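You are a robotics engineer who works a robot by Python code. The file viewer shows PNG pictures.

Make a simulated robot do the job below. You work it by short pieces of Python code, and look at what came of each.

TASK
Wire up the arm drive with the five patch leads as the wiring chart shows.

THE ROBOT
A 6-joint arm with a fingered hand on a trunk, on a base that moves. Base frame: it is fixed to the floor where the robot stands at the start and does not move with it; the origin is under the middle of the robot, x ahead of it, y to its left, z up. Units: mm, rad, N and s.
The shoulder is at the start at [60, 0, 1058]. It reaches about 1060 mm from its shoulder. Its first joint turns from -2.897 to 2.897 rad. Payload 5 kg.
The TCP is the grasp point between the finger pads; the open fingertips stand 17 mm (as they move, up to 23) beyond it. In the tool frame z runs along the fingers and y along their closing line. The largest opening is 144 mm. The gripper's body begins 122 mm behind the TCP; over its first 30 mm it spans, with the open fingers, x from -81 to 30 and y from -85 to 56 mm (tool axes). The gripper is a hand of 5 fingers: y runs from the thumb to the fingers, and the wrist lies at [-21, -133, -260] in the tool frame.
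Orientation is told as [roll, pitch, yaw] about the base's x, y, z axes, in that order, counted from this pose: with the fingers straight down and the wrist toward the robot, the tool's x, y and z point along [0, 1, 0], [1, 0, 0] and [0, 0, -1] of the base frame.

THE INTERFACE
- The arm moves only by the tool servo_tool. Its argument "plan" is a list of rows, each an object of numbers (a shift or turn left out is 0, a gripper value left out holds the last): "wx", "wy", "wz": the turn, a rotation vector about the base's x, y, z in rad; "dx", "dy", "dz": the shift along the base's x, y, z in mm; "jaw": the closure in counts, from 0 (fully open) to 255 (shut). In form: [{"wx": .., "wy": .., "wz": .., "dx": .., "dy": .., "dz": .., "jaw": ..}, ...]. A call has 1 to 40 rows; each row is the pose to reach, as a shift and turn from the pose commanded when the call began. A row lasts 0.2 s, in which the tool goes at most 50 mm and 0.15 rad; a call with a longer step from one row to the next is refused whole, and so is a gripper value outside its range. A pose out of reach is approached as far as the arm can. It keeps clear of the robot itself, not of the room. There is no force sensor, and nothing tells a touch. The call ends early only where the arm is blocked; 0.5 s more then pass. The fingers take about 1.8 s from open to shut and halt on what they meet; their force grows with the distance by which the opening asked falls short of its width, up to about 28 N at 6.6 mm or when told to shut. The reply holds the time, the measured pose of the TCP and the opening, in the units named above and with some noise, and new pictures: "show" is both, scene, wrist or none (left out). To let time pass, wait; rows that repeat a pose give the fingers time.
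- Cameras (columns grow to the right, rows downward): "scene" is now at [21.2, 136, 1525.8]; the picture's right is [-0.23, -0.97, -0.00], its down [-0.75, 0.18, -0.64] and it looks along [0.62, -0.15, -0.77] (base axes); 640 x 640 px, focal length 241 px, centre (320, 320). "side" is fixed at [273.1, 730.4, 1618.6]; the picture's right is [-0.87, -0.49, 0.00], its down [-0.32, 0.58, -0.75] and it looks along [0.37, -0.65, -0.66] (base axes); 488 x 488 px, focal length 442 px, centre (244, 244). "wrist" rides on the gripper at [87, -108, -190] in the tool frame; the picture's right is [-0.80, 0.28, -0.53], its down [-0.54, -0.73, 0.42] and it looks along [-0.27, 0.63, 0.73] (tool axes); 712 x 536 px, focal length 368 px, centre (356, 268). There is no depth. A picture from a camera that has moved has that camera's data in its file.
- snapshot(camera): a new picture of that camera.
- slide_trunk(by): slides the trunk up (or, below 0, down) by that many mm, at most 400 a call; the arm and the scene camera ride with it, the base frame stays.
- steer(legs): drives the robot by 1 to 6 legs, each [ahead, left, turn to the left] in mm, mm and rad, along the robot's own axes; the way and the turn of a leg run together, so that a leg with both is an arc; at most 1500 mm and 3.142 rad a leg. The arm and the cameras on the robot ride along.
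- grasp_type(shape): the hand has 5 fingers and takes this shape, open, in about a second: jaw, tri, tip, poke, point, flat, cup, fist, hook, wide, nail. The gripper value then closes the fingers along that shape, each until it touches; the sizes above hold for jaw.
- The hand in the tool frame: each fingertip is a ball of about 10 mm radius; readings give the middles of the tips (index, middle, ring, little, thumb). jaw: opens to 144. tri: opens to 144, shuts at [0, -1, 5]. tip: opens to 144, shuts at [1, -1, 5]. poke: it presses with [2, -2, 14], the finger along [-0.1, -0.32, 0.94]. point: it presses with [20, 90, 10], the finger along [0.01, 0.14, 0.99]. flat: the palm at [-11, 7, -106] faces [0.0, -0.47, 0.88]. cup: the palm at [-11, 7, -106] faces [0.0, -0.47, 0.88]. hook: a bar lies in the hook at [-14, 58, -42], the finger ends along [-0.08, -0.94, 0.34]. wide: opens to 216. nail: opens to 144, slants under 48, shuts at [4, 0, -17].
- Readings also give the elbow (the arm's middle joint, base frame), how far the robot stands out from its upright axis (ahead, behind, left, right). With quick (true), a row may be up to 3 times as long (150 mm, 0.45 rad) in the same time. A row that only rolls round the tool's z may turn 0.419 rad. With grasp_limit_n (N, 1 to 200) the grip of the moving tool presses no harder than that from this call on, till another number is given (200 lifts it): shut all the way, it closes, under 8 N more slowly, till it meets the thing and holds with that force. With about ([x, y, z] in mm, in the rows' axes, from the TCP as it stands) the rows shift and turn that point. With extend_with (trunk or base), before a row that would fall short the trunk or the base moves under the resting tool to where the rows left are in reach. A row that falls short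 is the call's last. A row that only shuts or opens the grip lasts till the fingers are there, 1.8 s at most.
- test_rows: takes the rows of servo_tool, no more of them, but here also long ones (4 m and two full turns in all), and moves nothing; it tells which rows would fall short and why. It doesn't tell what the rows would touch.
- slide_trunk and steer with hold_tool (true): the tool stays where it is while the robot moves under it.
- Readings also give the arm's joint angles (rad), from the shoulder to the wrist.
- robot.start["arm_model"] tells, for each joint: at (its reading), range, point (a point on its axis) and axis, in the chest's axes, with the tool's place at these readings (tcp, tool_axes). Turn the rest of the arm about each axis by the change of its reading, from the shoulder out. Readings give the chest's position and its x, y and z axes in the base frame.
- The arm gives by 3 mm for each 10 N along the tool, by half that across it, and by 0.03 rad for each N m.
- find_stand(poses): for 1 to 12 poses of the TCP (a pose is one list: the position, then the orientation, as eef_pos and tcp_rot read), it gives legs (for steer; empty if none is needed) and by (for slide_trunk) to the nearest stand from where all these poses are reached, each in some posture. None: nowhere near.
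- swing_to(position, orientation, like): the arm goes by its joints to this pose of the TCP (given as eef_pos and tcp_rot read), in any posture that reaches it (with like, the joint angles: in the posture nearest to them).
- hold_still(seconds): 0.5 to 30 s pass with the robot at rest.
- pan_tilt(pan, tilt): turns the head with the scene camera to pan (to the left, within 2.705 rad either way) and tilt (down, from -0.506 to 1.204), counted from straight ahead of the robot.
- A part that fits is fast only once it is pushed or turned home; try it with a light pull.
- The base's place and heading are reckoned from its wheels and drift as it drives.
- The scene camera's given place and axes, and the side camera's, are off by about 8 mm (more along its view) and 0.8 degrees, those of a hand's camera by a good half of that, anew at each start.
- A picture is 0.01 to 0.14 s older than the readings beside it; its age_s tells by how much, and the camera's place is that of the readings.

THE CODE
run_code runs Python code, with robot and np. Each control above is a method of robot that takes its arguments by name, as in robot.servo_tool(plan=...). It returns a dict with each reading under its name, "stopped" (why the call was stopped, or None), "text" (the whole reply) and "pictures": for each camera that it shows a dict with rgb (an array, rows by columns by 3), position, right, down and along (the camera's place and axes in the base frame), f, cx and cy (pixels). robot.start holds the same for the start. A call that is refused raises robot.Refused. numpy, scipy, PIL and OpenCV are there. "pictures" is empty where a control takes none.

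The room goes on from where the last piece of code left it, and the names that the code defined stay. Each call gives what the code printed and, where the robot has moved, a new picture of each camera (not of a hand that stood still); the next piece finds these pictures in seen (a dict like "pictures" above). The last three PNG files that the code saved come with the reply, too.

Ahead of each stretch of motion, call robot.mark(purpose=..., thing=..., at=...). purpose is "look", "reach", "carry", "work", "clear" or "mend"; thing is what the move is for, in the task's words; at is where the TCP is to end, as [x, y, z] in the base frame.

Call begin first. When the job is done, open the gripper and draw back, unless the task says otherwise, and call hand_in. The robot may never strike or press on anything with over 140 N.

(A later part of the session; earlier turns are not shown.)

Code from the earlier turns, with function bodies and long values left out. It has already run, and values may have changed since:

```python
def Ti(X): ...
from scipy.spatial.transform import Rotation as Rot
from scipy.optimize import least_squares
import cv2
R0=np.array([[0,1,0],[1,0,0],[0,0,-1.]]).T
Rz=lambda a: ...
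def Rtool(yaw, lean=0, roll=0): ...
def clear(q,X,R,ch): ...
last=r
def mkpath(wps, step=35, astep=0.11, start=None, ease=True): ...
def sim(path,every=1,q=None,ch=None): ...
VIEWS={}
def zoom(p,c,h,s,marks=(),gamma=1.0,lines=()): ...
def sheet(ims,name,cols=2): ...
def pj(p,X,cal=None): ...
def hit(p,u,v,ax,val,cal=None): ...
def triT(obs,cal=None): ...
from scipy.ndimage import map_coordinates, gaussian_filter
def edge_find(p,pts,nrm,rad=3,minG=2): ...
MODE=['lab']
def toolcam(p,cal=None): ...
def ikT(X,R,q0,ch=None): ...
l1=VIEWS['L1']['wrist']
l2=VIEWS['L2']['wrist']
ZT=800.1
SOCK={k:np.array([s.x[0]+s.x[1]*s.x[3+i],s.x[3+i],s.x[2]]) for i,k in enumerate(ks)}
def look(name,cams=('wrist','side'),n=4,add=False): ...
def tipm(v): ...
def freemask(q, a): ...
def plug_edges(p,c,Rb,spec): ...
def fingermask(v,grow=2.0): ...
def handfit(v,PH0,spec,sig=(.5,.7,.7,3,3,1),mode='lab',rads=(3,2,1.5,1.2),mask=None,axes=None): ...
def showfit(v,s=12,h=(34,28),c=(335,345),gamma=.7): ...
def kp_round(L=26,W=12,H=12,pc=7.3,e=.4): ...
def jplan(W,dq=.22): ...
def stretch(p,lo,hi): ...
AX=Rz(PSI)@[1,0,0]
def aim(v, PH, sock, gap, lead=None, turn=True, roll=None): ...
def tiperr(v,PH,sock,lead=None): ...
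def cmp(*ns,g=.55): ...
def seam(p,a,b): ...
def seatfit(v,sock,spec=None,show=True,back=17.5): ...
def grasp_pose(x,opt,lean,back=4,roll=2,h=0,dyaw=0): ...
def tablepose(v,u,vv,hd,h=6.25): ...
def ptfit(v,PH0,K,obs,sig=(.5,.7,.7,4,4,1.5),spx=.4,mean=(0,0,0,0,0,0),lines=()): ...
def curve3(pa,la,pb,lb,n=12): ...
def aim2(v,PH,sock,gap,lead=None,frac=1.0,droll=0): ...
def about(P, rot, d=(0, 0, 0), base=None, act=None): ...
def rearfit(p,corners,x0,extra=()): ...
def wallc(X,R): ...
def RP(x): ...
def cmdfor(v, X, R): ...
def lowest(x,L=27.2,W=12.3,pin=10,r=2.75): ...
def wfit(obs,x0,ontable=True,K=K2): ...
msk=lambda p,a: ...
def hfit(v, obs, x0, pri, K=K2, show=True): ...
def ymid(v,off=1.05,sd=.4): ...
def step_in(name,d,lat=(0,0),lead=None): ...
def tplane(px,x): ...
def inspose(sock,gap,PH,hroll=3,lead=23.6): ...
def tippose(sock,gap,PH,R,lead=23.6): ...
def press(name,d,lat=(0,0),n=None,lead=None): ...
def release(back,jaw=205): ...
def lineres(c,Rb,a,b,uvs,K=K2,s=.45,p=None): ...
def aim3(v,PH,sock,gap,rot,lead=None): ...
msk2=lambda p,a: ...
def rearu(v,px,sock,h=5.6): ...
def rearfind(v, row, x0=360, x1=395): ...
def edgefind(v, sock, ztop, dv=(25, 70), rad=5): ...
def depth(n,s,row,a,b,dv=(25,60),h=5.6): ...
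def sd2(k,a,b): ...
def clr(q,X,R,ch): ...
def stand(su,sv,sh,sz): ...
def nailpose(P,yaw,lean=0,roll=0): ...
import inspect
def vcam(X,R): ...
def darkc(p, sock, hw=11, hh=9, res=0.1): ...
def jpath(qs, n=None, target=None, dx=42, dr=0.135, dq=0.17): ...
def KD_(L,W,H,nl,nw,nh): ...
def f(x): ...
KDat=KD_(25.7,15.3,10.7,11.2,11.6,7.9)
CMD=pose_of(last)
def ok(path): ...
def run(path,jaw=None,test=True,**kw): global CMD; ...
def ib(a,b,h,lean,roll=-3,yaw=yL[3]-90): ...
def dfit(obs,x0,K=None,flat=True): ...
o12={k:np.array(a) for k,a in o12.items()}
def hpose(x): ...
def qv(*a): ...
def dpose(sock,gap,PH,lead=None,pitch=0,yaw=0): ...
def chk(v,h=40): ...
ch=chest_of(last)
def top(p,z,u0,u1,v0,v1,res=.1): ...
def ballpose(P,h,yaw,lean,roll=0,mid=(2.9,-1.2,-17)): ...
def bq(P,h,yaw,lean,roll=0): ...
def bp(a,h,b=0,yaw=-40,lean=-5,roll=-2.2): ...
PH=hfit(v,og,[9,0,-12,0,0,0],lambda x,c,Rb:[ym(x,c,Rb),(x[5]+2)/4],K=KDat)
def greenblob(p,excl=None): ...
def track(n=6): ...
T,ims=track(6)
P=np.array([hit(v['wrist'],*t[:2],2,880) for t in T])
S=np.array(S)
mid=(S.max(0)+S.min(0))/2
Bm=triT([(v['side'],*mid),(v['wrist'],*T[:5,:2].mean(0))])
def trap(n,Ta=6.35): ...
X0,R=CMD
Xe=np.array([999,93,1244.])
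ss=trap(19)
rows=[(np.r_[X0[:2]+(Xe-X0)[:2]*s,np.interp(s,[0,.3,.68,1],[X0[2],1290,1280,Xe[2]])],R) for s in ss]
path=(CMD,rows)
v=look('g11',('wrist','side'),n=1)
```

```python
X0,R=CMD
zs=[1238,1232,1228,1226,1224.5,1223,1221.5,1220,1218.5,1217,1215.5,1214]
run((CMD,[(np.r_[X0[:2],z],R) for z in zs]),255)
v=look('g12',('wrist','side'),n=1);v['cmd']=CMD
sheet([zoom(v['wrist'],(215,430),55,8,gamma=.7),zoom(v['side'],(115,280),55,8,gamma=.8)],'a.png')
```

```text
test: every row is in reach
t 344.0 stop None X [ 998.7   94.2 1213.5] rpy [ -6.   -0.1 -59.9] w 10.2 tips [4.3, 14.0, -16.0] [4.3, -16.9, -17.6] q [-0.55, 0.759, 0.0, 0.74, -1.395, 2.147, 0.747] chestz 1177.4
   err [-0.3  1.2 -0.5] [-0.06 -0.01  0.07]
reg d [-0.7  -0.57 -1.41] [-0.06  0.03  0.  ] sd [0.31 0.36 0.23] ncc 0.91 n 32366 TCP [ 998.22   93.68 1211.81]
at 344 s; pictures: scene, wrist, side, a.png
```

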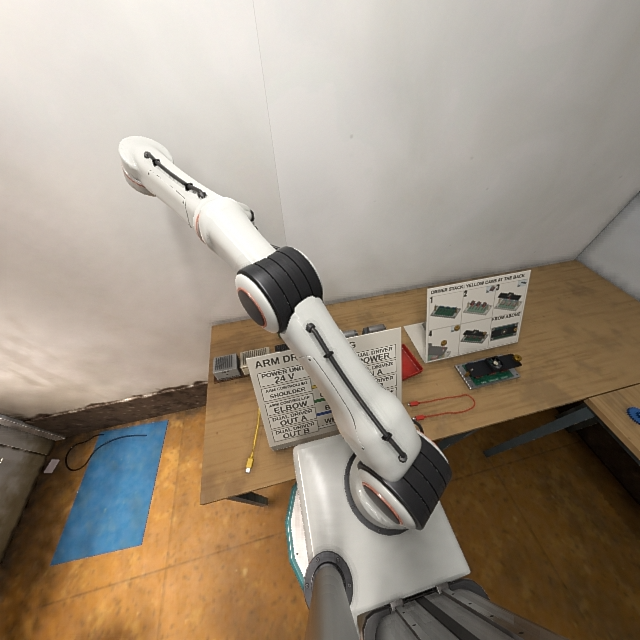

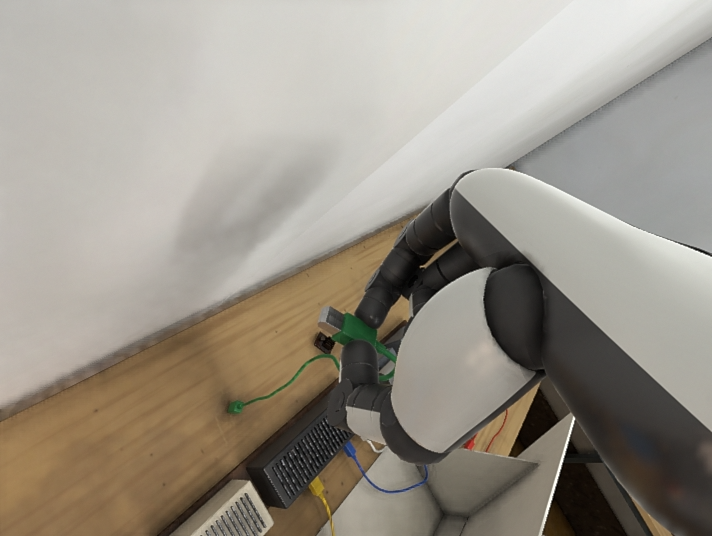

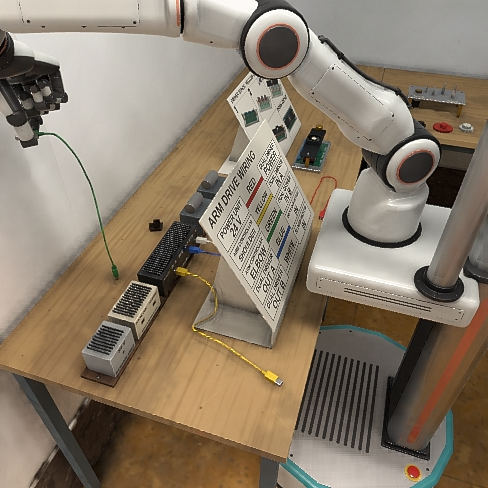

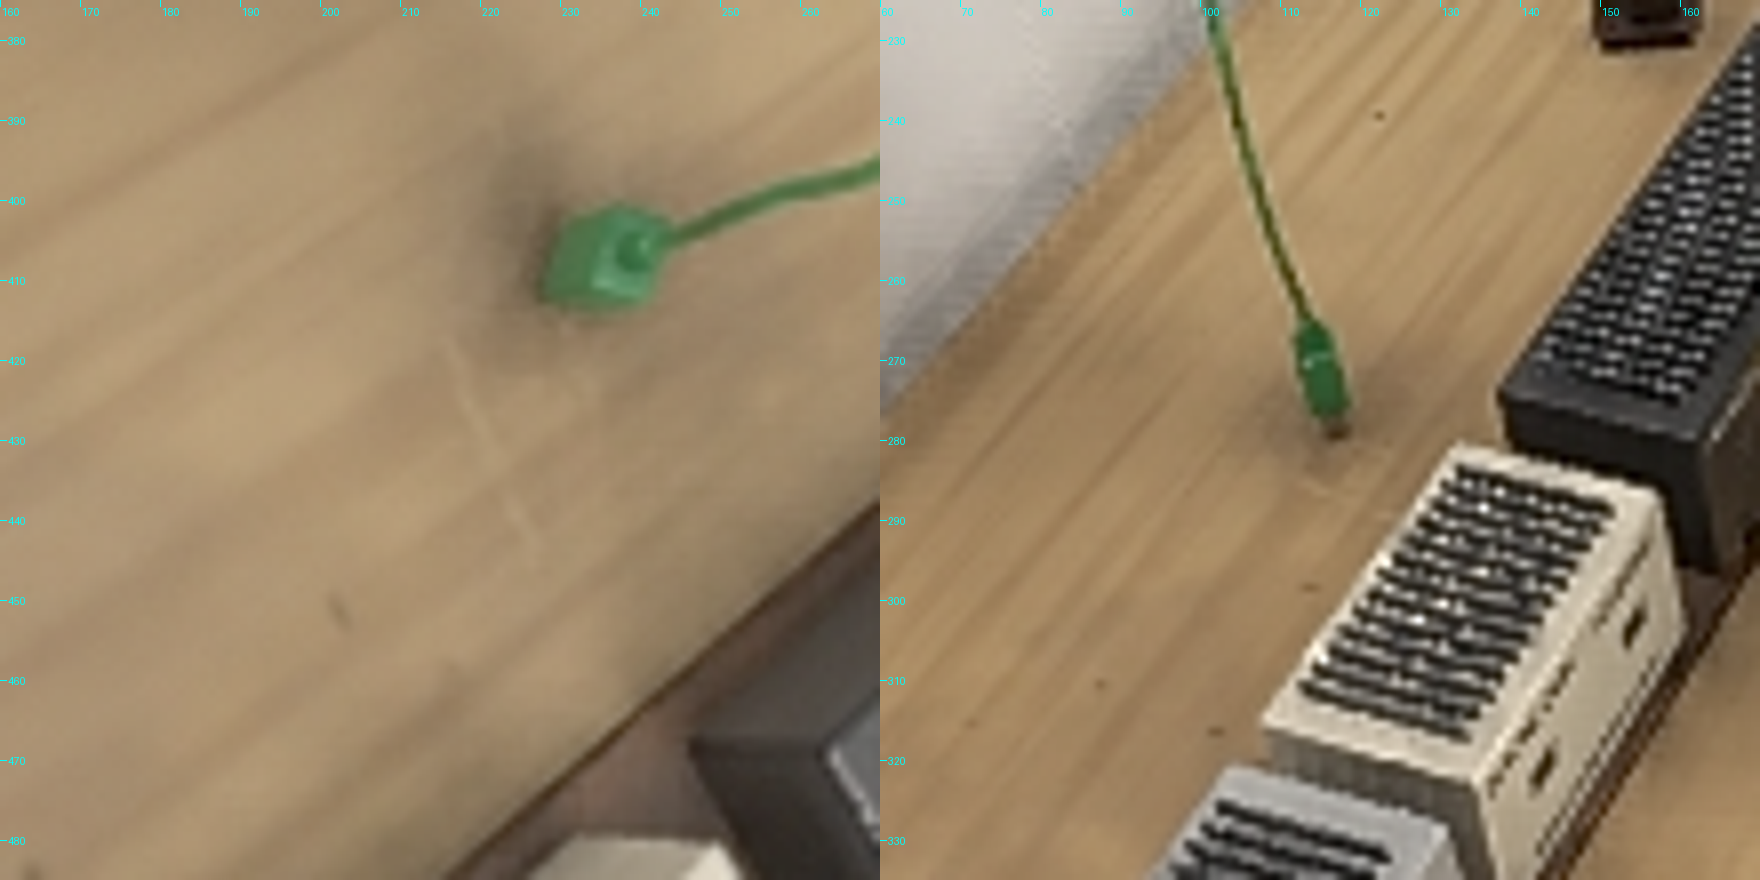

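```python
Bc=triT([(v['side'],115.5,273),(v['wrist'],235,407.5)]);Bt=hit(v['side'],117,279.5,2,ZT);print(Bc,Bt)
xh=Rz(30)[:,0];R=CMD[1]
def layp(d,z): return (np.r_[Bt[:2]+xh[:2]*(56-d),z],R)
path=mkpath([layp(45,1208),layp(110,1190),layp(165,1158),layp(195,1115)],24,start=CMD);sim(path,4)
run(path,255)
v=look('g13',('wrist','side'),n=1);v['cmd']=CMD
sheet([zoom(v['wrist'],(150,330),110,4,gamma=.7),zoom(v['side'],(125,250),55,8,gamma=.8)],'a.png')
```

```text
[958.65  36.1  822.73] [958.82  37.71 800.1 ]
0 [ 993.   79. 1213.] [-0.53  0.69  0.85 -1.35  2.08  0.8 ] 0 {'wall': (181, 142, 82)}
4 [ 940.   25. 1200.] [-0.5   0.42  1.3  -1.23  1.85  1.  ] 0 {}
8 [ 862.  -18. 1155.] [-0.5   0.18  1.73 -1.15  1.64  1.21] 0 {}
11 [ 838.  -32. 1115.] [-0.5   0.15  1.88 -1.13  1.53  1.33] 0 {}
test: every row is in reach
t 347.4 stop None X [ 839.1  -30.5 1115.6] rpy [ -5.9  -0.1 -59.9] w 10.2 tips [4.3, 14.0, -16.0] [4.3, -16.9, -17.6] q [-0.506, 0.155, 0.0, 1.869, -1.127, 1.531, 1.33] chestz 1177.3
   err [0.7 1.3 0.6] [-0.   -0.11  0.07]
reg d [-0.23 -0.11 -0.34] [-0.02 -0.    0.01] sd [0.21 0.2  0.12] ncc 0.9 n 37175 TCP [ 838.77  -30.36 1114.63]
at 347 s; pictures: scene, wrist, side, a.png
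```

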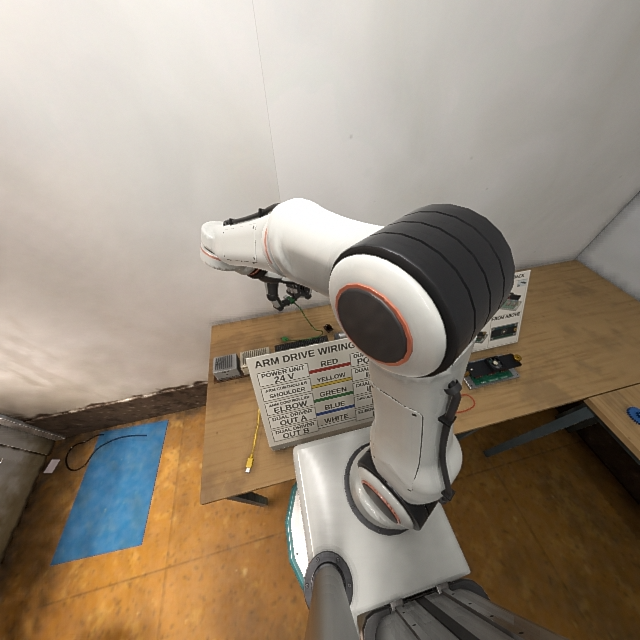

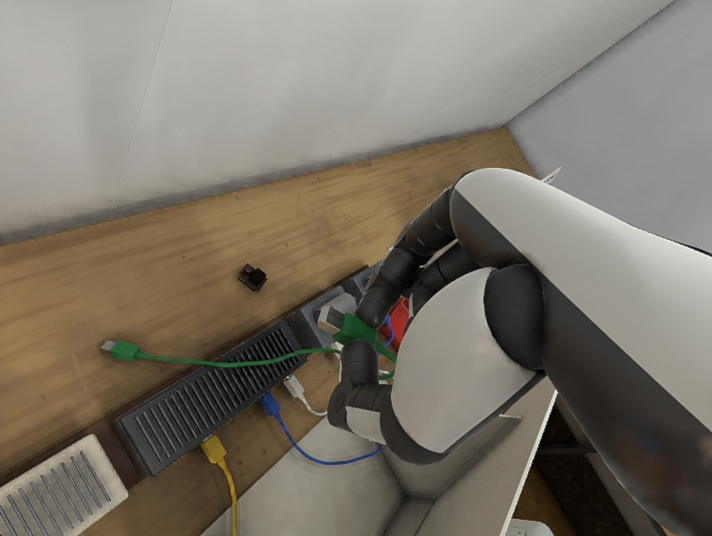

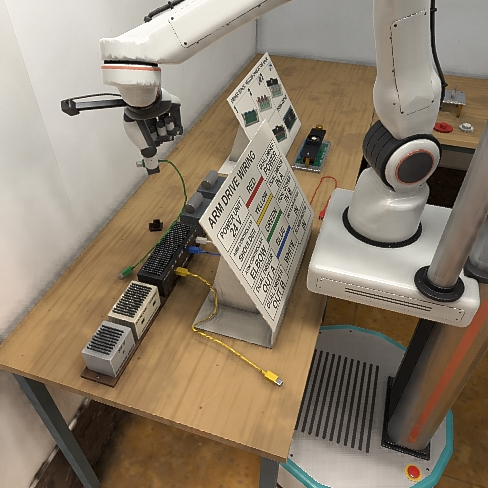

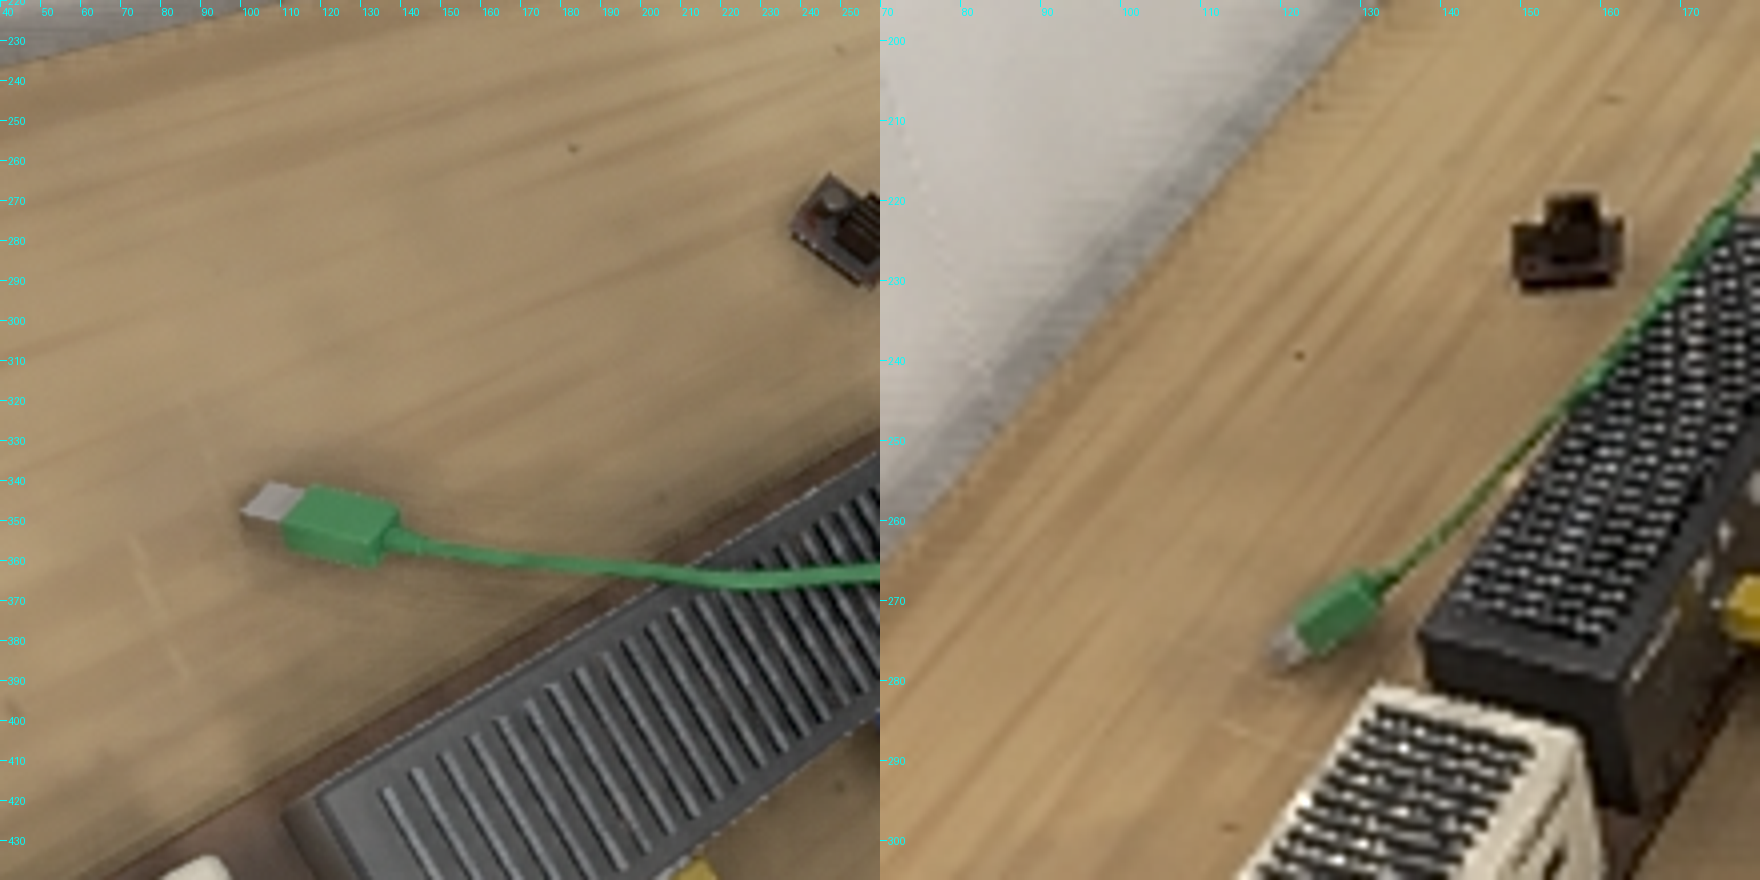

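```python
def pfit(obs,x0,K=None,table=True):
    K=K or KDat
    def low(x): R=RP(x);return min((x[:3]+np.array([[a,b*w,-h] for a,w,h in((26.3,4,2),(24,5.8,3.95),(12.85,7.65,5.35),(-12.85,7.65,5.35)) for b in(-1,1)])@R.T)[:,2])
    def f(x): return np.r_[np.concatenate([(pj(p,x[:3]+RP(x)@np.array(K[k]))-uv)/s for p,k,uv,s in obs]),[(low(x)-ZT)/.3] if table else []]
    s=least_squares(f,np.array(x0,float));print('pfit',s.x.round(1),'sd',np.sqrt(np.diag(np.linalg.inv(s.jac.T@s.jac))).round(1),s.fun.round(1),'low',round(low(s.x),1));return s.x
KDat['c']=[0,0,0]
p=v['wrist'];ob=[(p,k,a,.5) for k,a in dict(NFF=(107,340.5),NFN=(100.8,347.5),TFF=(117.5,341),TRF=(140,345.8),TRN=(135,355),TFN=(110.8,350),BFN=(111.8,357.8),BRN=(133.8,362)).items()]+[(v['side'],'c',(127,271.7),.6)]
xB=pfit(ob,[940,20,813,45,-25,0])
la=[(146,356),(170,359.5),(200,362.5),(225,365),(260,362.5),(285,357),(305,351),(330,350)];lb=[(133,268),(145,258),(157,246),(168,232),(177,219),(184,205),(186,192),(182,178),(172,164)]
print(curve3(p,la,v['side'],lb,10).round())
```

```text
pfit [936.1  17.3 815.5  40.9 -24.1  27. ] sd [0.2 0.2 0.6 0.7 1.6 2.3] [-0.3  0.5 -0.4  0.6  1.1 -0.2  2.8 -0.3 -1.3  0.1 -1.3  0.4 -2.3 -1.4
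  1.5 -0.3  1.7  0.2 -0. ] low 800.1
[[ 920.    6.  829.    0.]
 [ 905.   -7.  842.    0.]
 [ 891.  -20.  856.    0.]
 [ 878.  -33.  871.    0.]
 [ 865.  -45.  888.    0.]
 [ 855.  -60.  903.    0.]
 [ 846.  -75.  917.    0.]
 [ 839.  -92.  929.    0.]
 [ 832. -107.  946.    0.]
 [ 823. -113.  974.    0.]]
at 347 s; pictures: none, as the robot has not moved
```

```python
Xi,Ri=dpose(SOCK['elbow'],12,PH);print(Xi,Rot.from_matrix(Ri@R0.T).as_euler('xyz',degrees=True))
path=mkpath([(np.array([822,-5,1030.]),Rtool(-68,-6,0)),(np.array([795,55,945.]),Rtool(-84,-6,0)),(Xi+[0,0,42],Ri)],26,.08,start=CMD);sim(path,2)
print(clear(ikT(Xi,Ri,qv(-.8,.7,1.8,-1,1.3,2))[0],Xi,Ri,ch))
run(path,255)
v=look('g14',('wrist','side'),n=6);v['cmd']=CMD
sheet([zoom(v['wrist'],(348,325),40,11,gamma=.7,marks=list(tipm(v))+[pj(toolcam(v['wrist']),PH[0]+PH[1]@KDat[k]) for k in o12]),zoom(v['side'],(160,270),55,8,gamma=.8)],'a.png')
```

```text
[760.24 107.57 828.52] [ -5.86  -4.04 -95.77]
0 [ 836.  -29. 1101.] [-0.51  0.17  1.89 -1.12  1.52  1.38] 0 {}
2 [ 830.  -20. 1068.] [-0.53  0.23  1.9  -1.1   1.5   1.48] 0 {}
4 [ 821.   -4. 1028.] [-0.56  0.31  1.9  -1.08  1.48  1.61] 0 {}
6 [809.  25. 984.] [-0.61  0.43  1.85 -1.03  1.52  1.77] 0 {'chart1': (167, 110, 213)}
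8 [794.  57. 942.] [-0.66  0.56  1.77 -0.96  1.56  1.91] 0 {'chart1': (151, 102, 217)}
10 [779.  82. 907.] [-0.71  0.67  1.7  -0.92  1.61  2.01] 0 {'chart1': (140, 111, 223)}
12 [766. 100. 881.] [-0.74  0.75  1.64 -0.89  1.64  2.07] 0 {}
13 [760. 108. 871.] [-0.76  0.79  1.61 -0.88  1.66  2.1 ] 0 {}
{'chart1': (117, 151, 252)}
test: every row is in reach
t 350.7 stop None X [759.3 109.  869.8] rpy [ -5.6  -4.4 -95.8] w 10.2 tips [4.3, 14.0, -16.0] [4.3, -16.9, -17.6] q [-0.763, 0.791, 0.0, 1.613, -0.881, 1.663, 2.108] chestz 1176.9
   err [-1.   1.5 -0.7] [-0.34 -0.21 -0.01]
reg d [0.3  0.16 0.1 ] [-0.07 -0.03 -0.04] sd [0.07 0.09 0.08] ncc 0.85 n 20976 TCP [759.6  109.95 869.76]
at 351 s; pictures: scene, wrist, side, a.png
```

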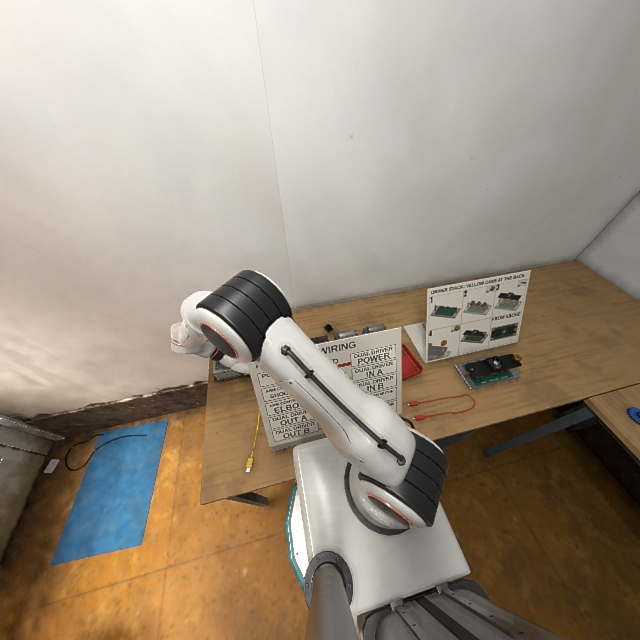

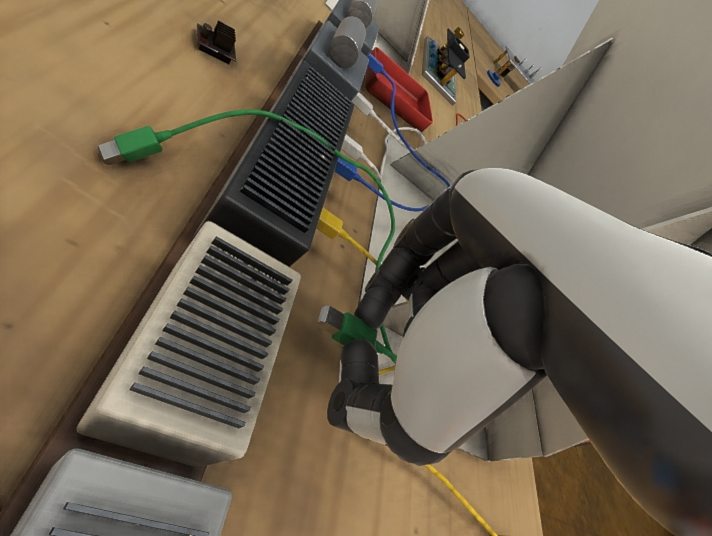

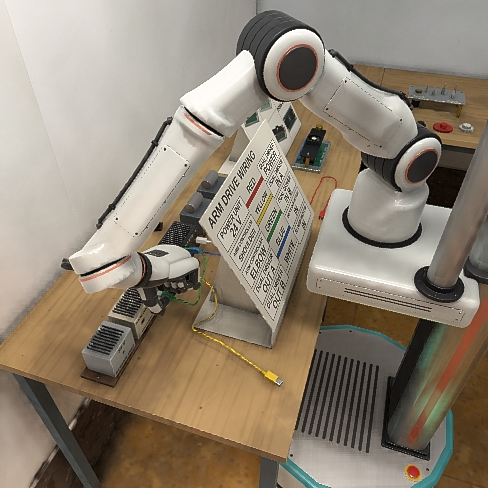

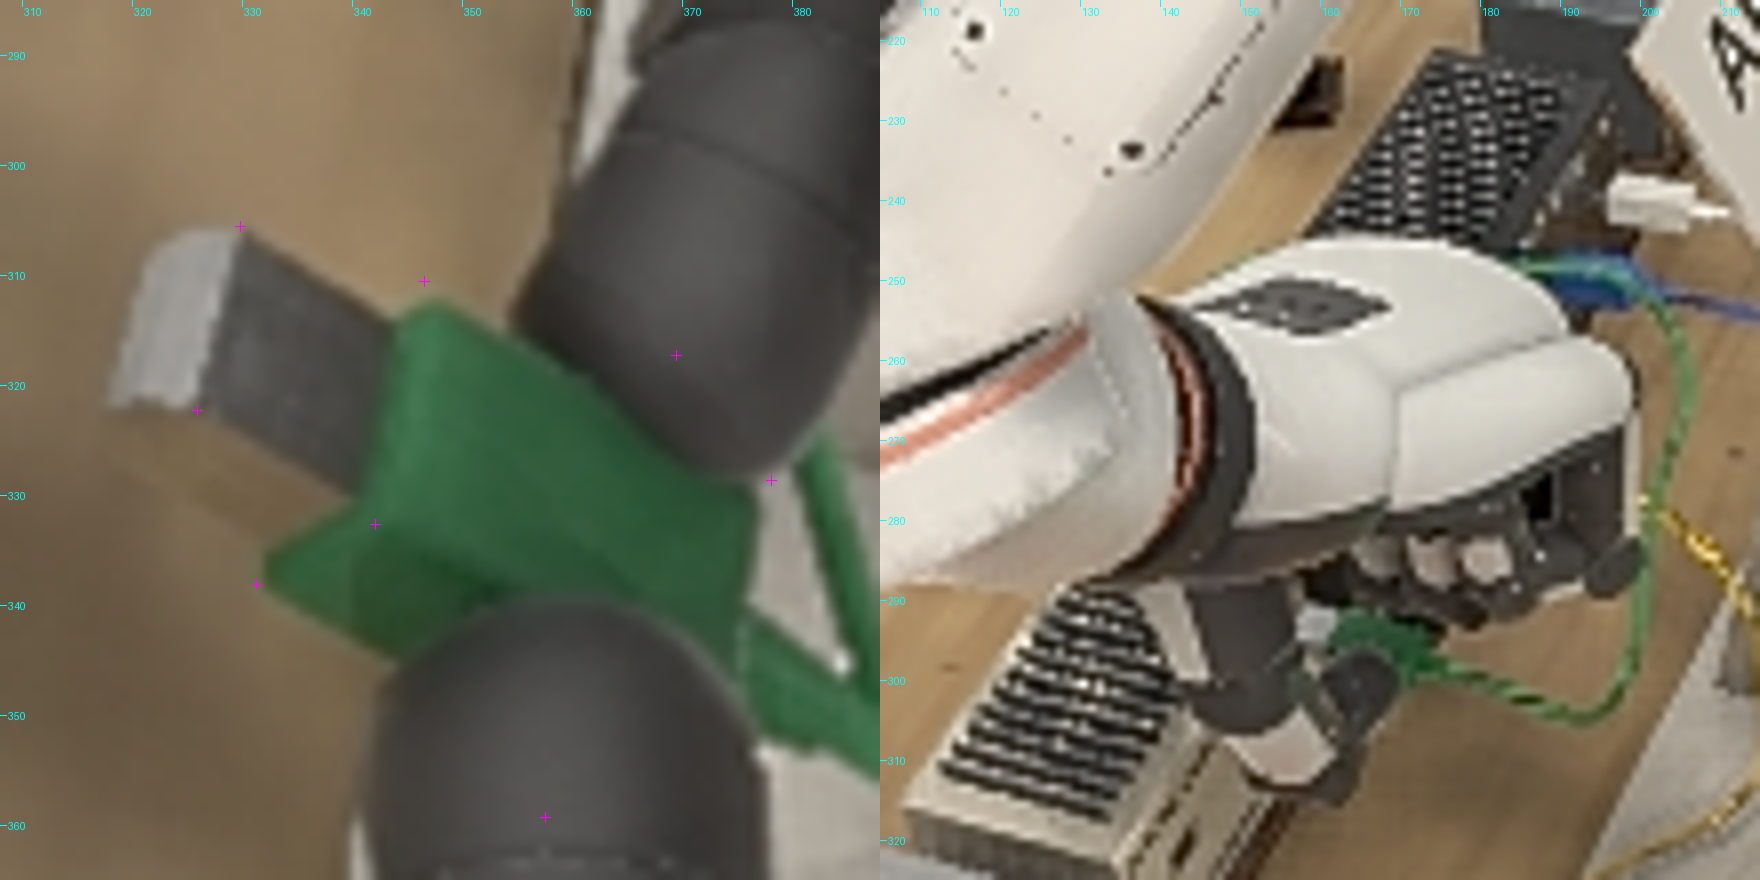

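```python
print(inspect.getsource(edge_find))
def segs(L=25.7,W=15.3,H=10.7,nl=11.2,nw=11.6,nh=7.9,r=.35):
    l,w,h=L/2,W/2,H/2;n=l+nl
    return {'noseF':([l+1.5,-nw/2,nh/2],[n-1,-nw/2,nh/2]),'noseN':([l+1.5,nw/2,nh/2],[n-1,nw/2,nh/2]),'cham':([n,-nw/2+1,nh/2],[n,nw/2-1,nh/2]),
            'topF':([l-2,-w+r,h-r],[l-6,-w+r,h-r]),'botN':([l-1.5,w-r,-h+r],[l-7,w-r,-h+r]),'rear':([-l+r,-w+2,h-r],[-l+r,1,h-r]),'root':([l,-nw/2+1.5,nh/2],[l,nw/2-1,nh/2]),'front':([l-r,w-r,-h+1.5],[l-r,w-r,h-5])}
def efit(v,x0,use=('noseF','noseN','cham','topF','botN','rear','root'),sig=(3,3,3,10,2,10),off=.8,dims={}):
    p=toolcam(v['wrist']);SG=segs(**dims);tp=np.array(v['r']['fingertips']);m=(tp[0]+tp[4])/2;x=np.array(x0,float);MODE[0]='chroma'
    def E(x,k): c,Rb=hpose(x);return pj(p,c+np.array(SG[k])@Rb.T)
    for rad in (2.5,2,1.5):
        ms={}
        for k in use:
            A,B=E(x,k);l=np.linalg.norm(B-A);n=max(3,int(l));nr=np.array([B[1]-A[1],A[0]-B[0]])/l;MODE[0]='lum' if k in('cham','noseN') else 'chroma'
            q,okk=edge_find(p,A+np.outer(np.linspace(0,1,n),B-A),np.tile(nr,(n,1)),rad);ms[k]=q[okk]
        def res(y,k): A,B=E(y,k);nr=np.array([B[1]-A[1],A[0]-B[0]]);return (ms[k]-A)@nr/np.linalg.norm(nr)
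        def f(y):
            c,Rb=hpose(y);return np.r_[np.concatenate([res(y,k)/.5 for k in use]),(y-x0)/sig,((c+Rb[:,0]*(m[0]-c[0]))[1]-m[1]-off)/.15]
        s=least_squares(f,x,loss='soft_l1');x=s.x
    MODE[0]='chroma';c,Rb=hpose(x);print('efit',x.round(2),'tip',(c+Rb[:,0]*26.3).round(2),{k:(len(ms[k]),round(float(res(x,k).mean()),2),round(float(res(x,k).std()),2)) for k in use if len(ms[k])})
    return x,[E(x,k) for k in use]
x1,l1=efit(VIEWS['f13'],[11.4,0,-14.4,-4.8,5,.5]);x2,l2=efit(v,[9.4,-.6,-14.5,6.3,5,3])
sheet([zoom(VIEWS['f13']['wrist'],(348,325),36,12,gamma=.7,lines=l1),zoom(v['wrist'],(348,325),36,12,gamma=.7,lines=l2)],'a.png')
```

```text
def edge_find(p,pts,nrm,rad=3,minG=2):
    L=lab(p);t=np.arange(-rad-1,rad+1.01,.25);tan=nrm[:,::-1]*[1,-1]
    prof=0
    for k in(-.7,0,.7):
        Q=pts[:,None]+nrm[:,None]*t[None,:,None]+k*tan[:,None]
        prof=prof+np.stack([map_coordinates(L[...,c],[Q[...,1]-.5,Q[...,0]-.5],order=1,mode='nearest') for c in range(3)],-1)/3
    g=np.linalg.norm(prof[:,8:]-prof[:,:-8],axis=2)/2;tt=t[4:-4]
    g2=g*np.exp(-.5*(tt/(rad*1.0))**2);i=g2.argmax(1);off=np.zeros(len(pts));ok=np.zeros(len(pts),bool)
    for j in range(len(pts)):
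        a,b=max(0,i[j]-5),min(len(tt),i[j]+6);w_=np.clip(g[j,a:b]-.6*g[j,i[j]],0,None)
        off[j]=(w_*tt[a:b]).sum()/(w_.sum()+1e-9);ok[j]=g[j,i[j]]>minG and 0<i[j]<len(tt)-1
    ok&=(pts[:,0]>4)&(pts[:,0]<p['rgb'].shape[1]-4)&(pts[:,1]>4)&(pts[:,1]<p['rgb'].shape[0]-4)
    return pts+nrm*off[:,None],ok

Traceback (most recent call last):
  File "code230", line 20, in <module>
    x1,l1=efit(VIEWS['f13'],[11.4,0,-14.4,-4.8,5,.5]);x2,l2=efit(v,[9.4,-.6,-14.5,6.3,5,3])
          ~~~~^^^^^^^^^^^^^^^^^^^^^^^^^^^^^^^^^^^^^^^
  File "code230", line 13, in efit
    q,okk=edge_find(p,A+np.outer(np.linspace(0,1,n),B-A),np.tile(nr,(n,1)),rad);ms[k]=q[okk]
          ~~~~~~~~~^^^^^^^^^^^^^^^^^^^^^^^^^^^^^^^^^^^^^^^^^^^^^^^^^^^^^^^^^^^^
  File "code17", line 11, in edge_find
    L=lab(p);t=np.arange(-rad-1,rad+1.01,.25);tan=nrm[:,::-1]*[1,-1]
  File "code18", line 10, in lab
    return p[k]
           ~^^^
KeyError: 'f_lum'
at 351 s; pictures: none, as the robot has not moved
```

```python
def efind(p,pts,nr,rad):
    if 'f_rgb' not in p: p['f_rgb']=255*(p['rgb'].astype(np.float32)/255)**.7
    L=p['f_rgb'];t=np.arange(-rad-1,rad+1.01,.25);tan=np.array([nr[1],-nr[0]]);prof=0
    for k in(-1,0,1):
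        Q=pts[:,None]+nr*t[None,:,None]+k*tan
        prof=prof+np.stack([map_coordinates(L[...,c],[Q[...,1]-.5,Q[...,0]-.5],order=1,mode='nearest') for c in range(3)],-1)/3
    g=np.linalg.norm(prof[:,8:]-prof[:,:-8],axis=2)/2;tt=t[4:-4];i=(g*np.exp(-.5*(tt/rad)**2)).argmax(1);off=np.zeros(len(pts));okk=np.zeros(len(pts),bool)
    for j in range(len(pts)):
        a,b=max(0,i[j]-5),min(len(tt),i[j]+6);w_=np.clip(g[j,a:b]-.6*g[j,i[j]],0,None);off[j]=(w_*tt[a:b]).sum()/(w_.sum()+1e-9);okk[j]=g[j,i[j]]>3 and 0<i[j]<len(tt)-1
    return (pts+nr*off[:,None])[okk]
def efit(v,x0,use=('noseF','noseN','cham','topF','botN','rear','root'),sig=(3,3,3,10,2,10),off=.8,dims={}):
    p=toolcam(v['wrist']);SG=segs(**dims);tp=np.array(v['r']['fingertips']);m=(tp[0]+tp[4])/2;x=np.array(x0,float)
    def E(x,k): c,Rb=hpose(x);return pj(p,c+np.array(SG[k])@Rb.T)
    for rad in (2.5,2,1.5):
        ms={}
        for k in use:
            A,B=E(x,k);l=np.linalg.norm(B-A);ms[k]=efind(p,A+np.outer(np.linspace(0,1,max(3,int(l))),B-A),np.array([B[1]-A[1],A[0]-B[0]])/l,rad)
        def res(y,k): A,B=E(y,k);nr=np.array([B[1]-A[1],A[0]-B[0]]);return (ms[k]-A)@nr/np.linalg.norm(nr)
        def f(y):
            c,Rb=hpose(y);return np.r_[np.concatenate([res(y,k)/.5 for k in use]),(y-x0)/sig,np.repeat(((c+Rb[:,0]*(m[0]-c[0]))[1]-m[1]-off)/.4,8)]
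        s=least_squares(f,x,loss='soft_l1');x=s.x
    c,Rb=hpose(x);print('efit',x.round(2),'tip',(c+Rb[:,0]*26.3).round(2),{k:(len(ms[k]),round(float(res(x,k).mean()),2),round(float(res(x,k).std()),2)) for k in use if len(ms[k])})
    return x,[E(x,k) for k in use]
MODE[0]='chroma'
x1,l1=efit(VIEWS['f13'],[11.4,0,-14.4,-4.8,5,.5]);x2,l2=efit(v,[9.4,-.6,-14.5,6.3,5,3])
sheet([zoom(VIEWS['f13']['wrist'],(348,325),36,12,gamma=.7,lines=l1),zoom(v['wrist'],(348,325),36,12,gamma=.7,lines=l2)],'a.png')
print('yellow used',hpose([11.4,0,-14.4,-4.8,5.0,0.5])[0]+hpose([11.4,0,-14.4,-4.8,5.0,0.5])[1][:,0]*26.3)
```

```text
efit [ 11.43   0.1  -14.25  -3.98   4.75  -1.48] tip [ 37.58   1.92 -16.42] {'noseF': (13, 0.01, 0.09), 'noseN': (14, 0.0, 0.07), 'cham': (14, -0.08, 0.11), 'topF': (6, 0.46, 0.14), 'botN': (8, -0.34, 0.13), 'rear': (9, -0.04, 0.25), 'root': (13, 0.12, 0.2)}
efit [  9.08  -1.08 -14.16   4.47   5.51   4.78] tip [ 35.18  -3.12 -16.68] {'noseF': (13, -0.0, 0.05), 'noseN': (13, -0.02, 0.04), 'cham': (13, -0.08, 0.06), 'topF': (5, 0.6, 0.14), 'botN': (8, -0.41, 0.04), 'rear': (9, -0.09, 0.3), 'root': (13, 0.12, 0.17)}
yellow used [ 37.51   2.19 -16.69]
at 351 s; pictures: a.png
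```

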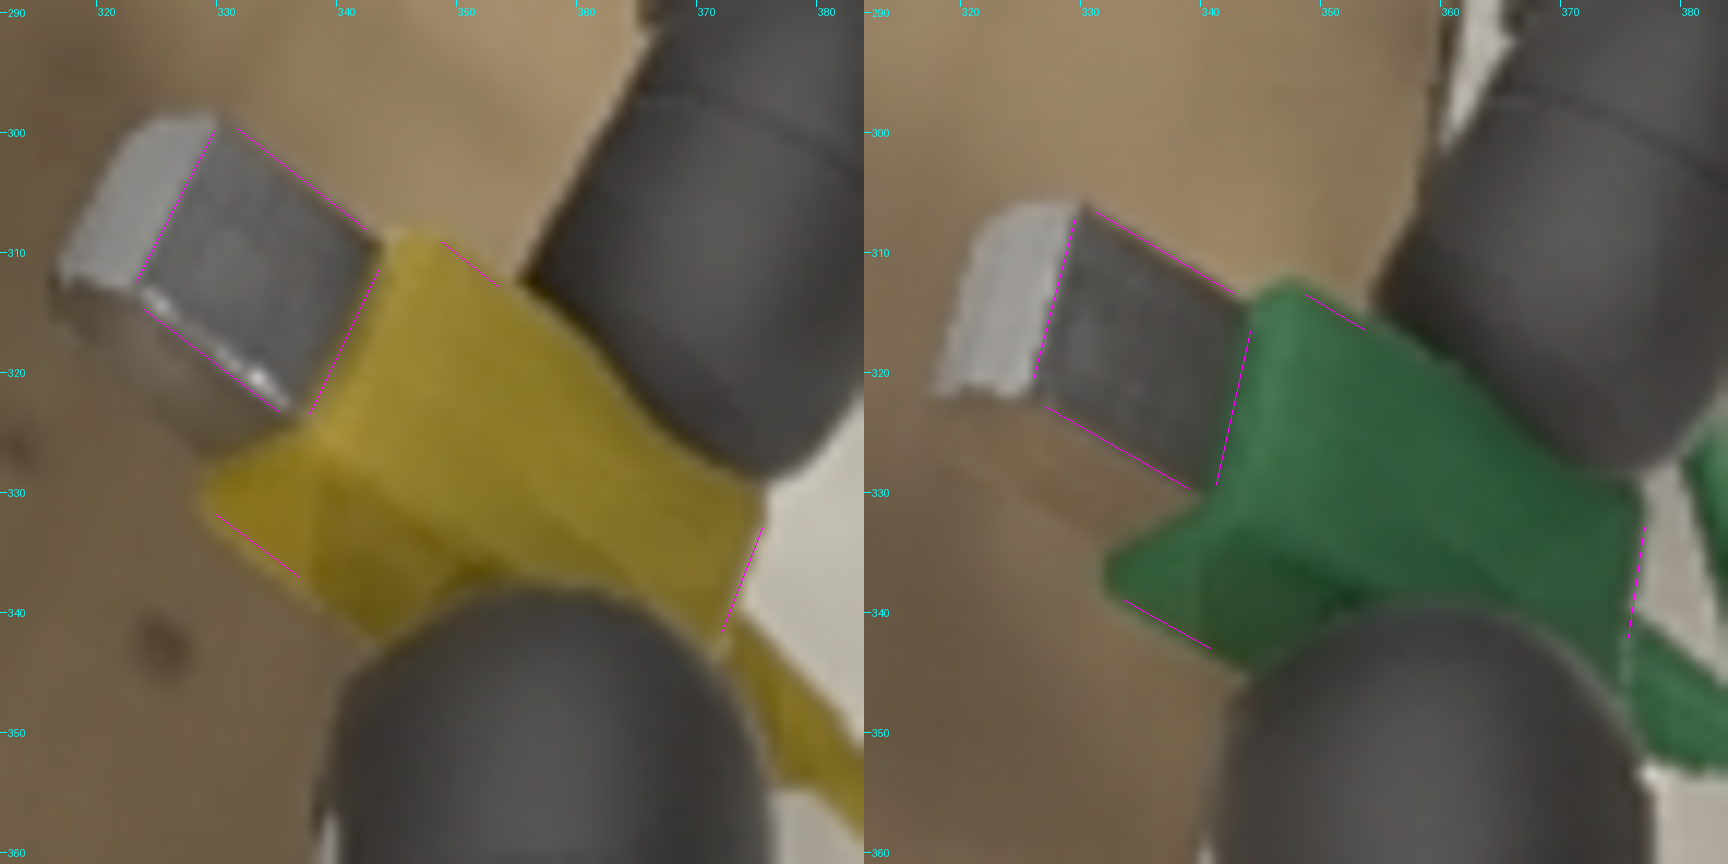

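```python
PH=hpose([9.1,-1.0,-14.25,4.3,5.4,5.0]);S_=SOCK['elbow']
X1,R1=cmdfor(v,*dpose(S_,7,PH));X2,R2=cmdfor(v,*dpose(S_,3.5,PH))
path=mkpath([(X1+[0,0,12],R1),(X2,R2)],12,start=CMD);run(path,255)
v=look('g15',('wrist','side'),n=8);v['cmd']=CMD
print('tip',tiperr(v,PH,S_),'axis',v['tp'][1]@PH[1][:,0],'up',v['tp'][1]@PH[1][:,2],'give',v['tp'][0]-CMD[0])
print(edgefind(v,S_,870,(25,55)))
sheet([chk(v),zoom(v['side'],(155,305),44,10,gamma=.6,marks=[pj(v['side'],S_),pj(v['side'],SOCK['shoulder'])])],'a.png')
```

```text
test: every row is in reach
t 352.1 stop None X [770.4 104.6 827.9] rpy [ -5.3  -5.4 -94. ] w 10.2 tips [4.3, 14.0, -16.0] [4.3, -16.9, -17.6] q [-0.759, 0.888, 0.0, 1.571, -0.897, 1.604, 2.14] chestz 1176.9
   err [ 0.5  0.5 -1.5] [-0.36  0.11 -0.29]
reg d [0.19 0.04 0.39] [-0.07  0.05  0.03] sd [0.05 0.09 0.06] ncc 0.85 n 15968 TCP [770.59 105.43 828.49]
tip [-2.1  -1.26 -0.38] axis [ 1.    0.01 -0.01] up [0.01 0.   1.  ] give [ 0.67  1.28 -0.93]
(-0.92, 0.15)
at 352 s; pictures: scene, wrist, side, a.png
```

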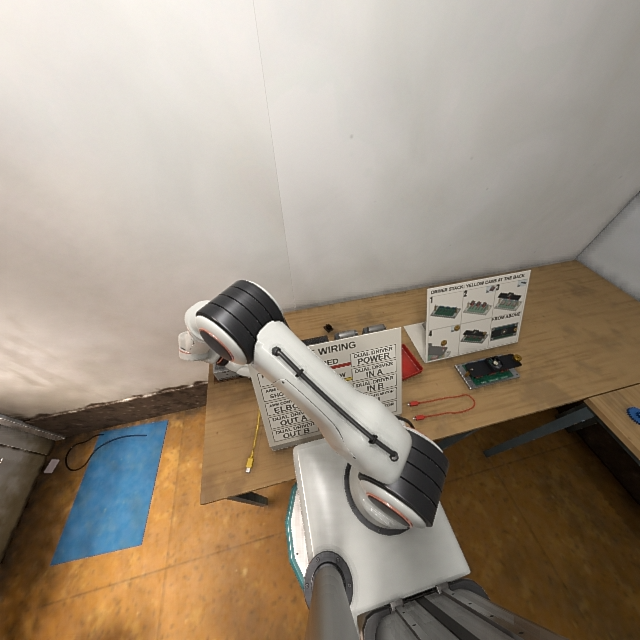

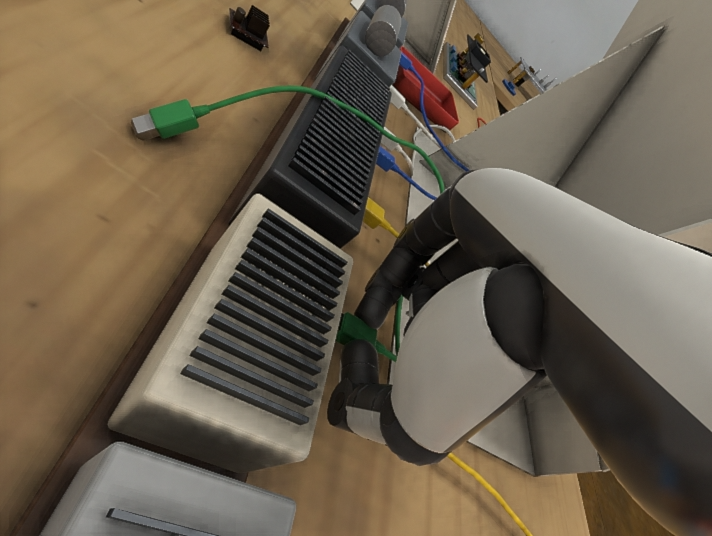

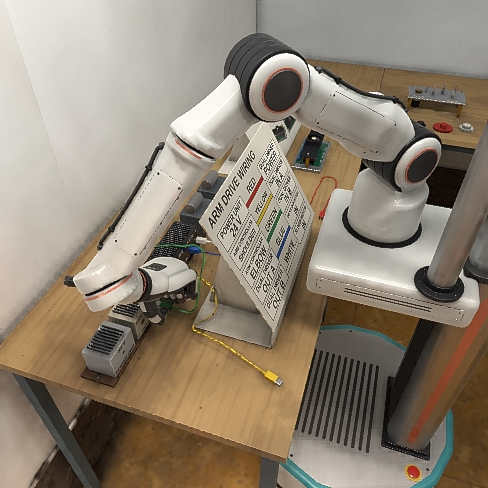

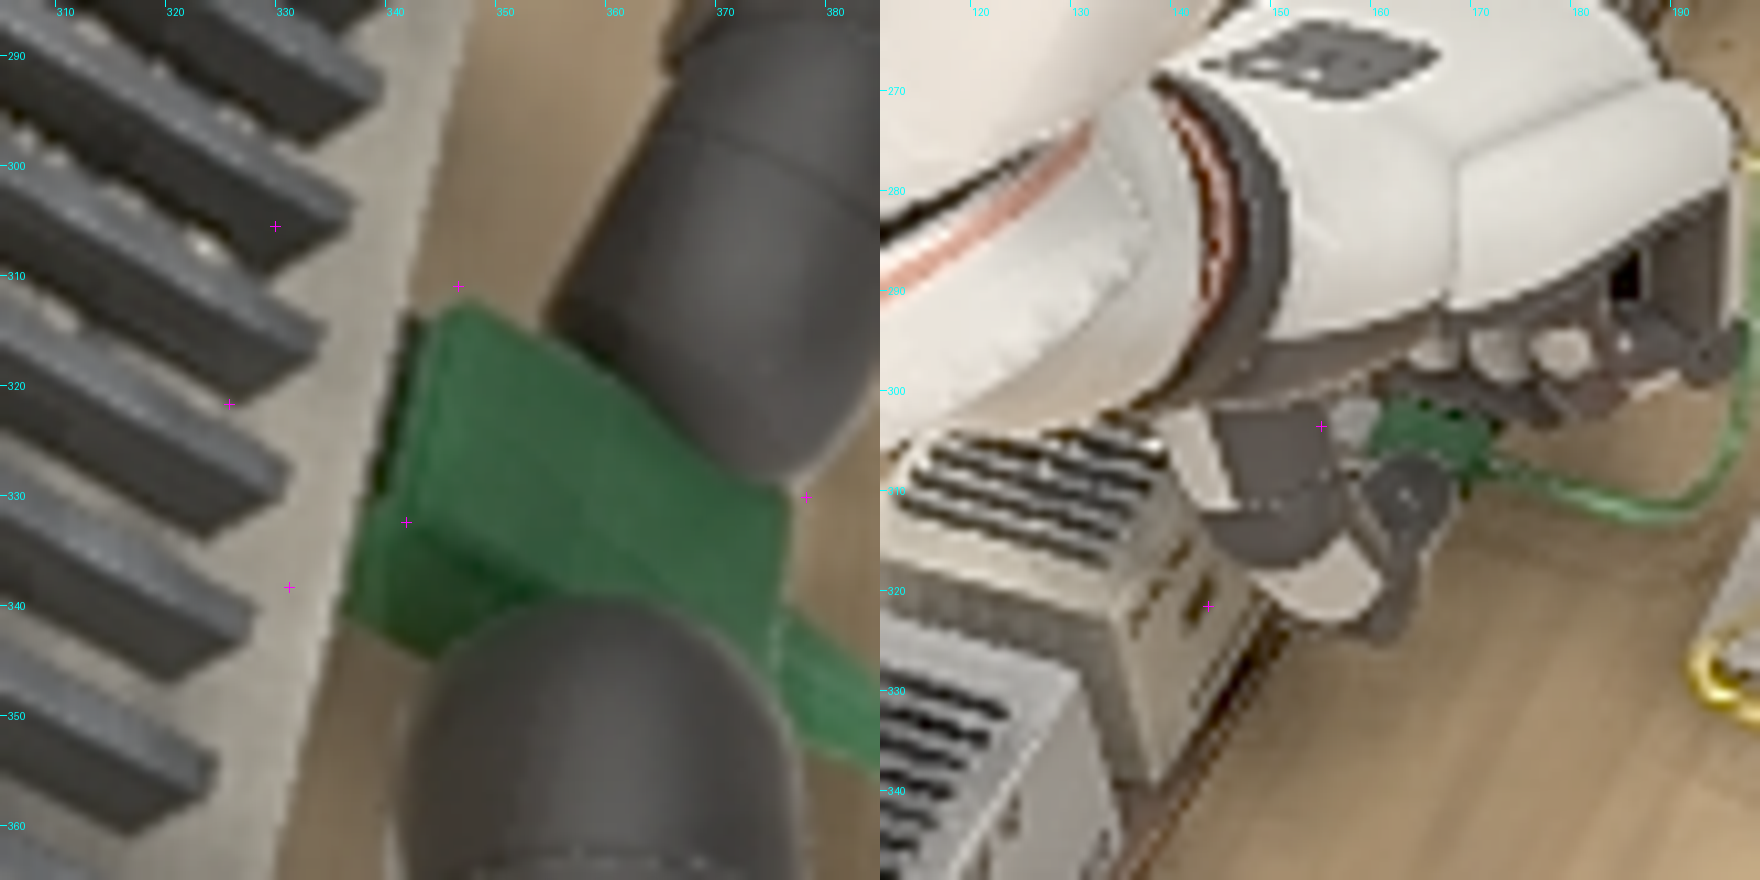

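```python
sheet([top(VIEWS[n]['wrist'],873.5,800,885,72,198,.2) for n in('L1','f1','g15','g14')],'a.png',2)
```

```text
at 352 s; pictures: a.png
```

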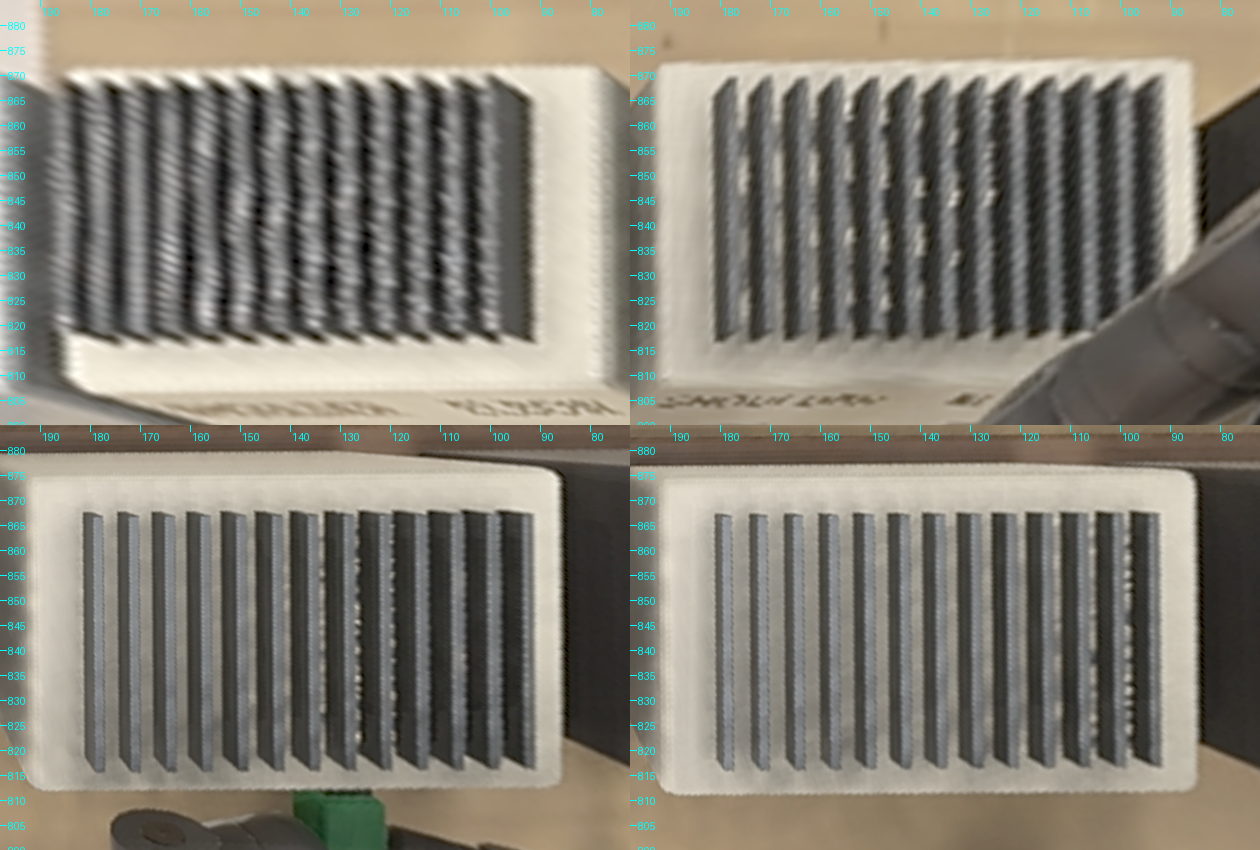

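```python
robot.mark(purpose='work',thing='green lead',at=list(Ti(dpose(S_,-10,PH)[0])))
X,R=about(S_,(0,-.4,0),(0,1.25,.45));run((CMD,[(X+AX*.6,R)]),255)
v=press('g16',6);print(last['fingertips'][0],last['fingertips'][4]);chk(v).save('a.png')
def dep(n,s,zt=870,row=336,h=5.35): depth(n,s,row,368,388,dv=(25,55),h=h)
dep('g15','elbow');dep('g16','elbow')
```

```text
t 352.8 stop None X [770.3 106.2 828.7] rpy [ -4.8  -4.9 -93.9] w 10.2 tips [4.3, 14.0, -16.0] [4.3, -16.9, -17.6] q [-0.761, 0.881, 0.0, 1.578, -0.894, 1.59, 2.154] chestz 1176.9
   err [-0.3  0.8 -0.9] [ 0.06 -0.09 -0.18]
test: every row is in reach
t 353.8 stop None X [777.1 105.6 828.9] rpy [ -4.8  -4.9 -93.9] w 10.2 tips [4.3, 14.0, -16.0] [4.3, -16.9, -17.6] q [-0.754, 0.89, 0.0, 1.56, -0.901, 1.599, 2.142] chestz 1176.9
   err [ 0.5  0.1 -0.7] [ 0.06 -0.09 -0.18]
reg d [0.24 0.29 0.01] [-0.08  0.02 -0.05] sd [0.05 0.09 0.07] ncc 0.84 n 17244 TCP [776.82 106.37 828.8 ]
>> g16 tip [ 4.   -0.4   0.31] give [ 0.22  0.9  -0.79] [-0.1  -0.04 -0.24]
[4.3, 14.0, -16.0] [4.3, -16.9, -17.6]
g15 rear 40.21 edge (0.22, 0.14) => 39.99
g16 rear 34.54 edge (0.47, 0.51) => 34.07
at 354 s; pictures: scene, wrist, side, a.png
```

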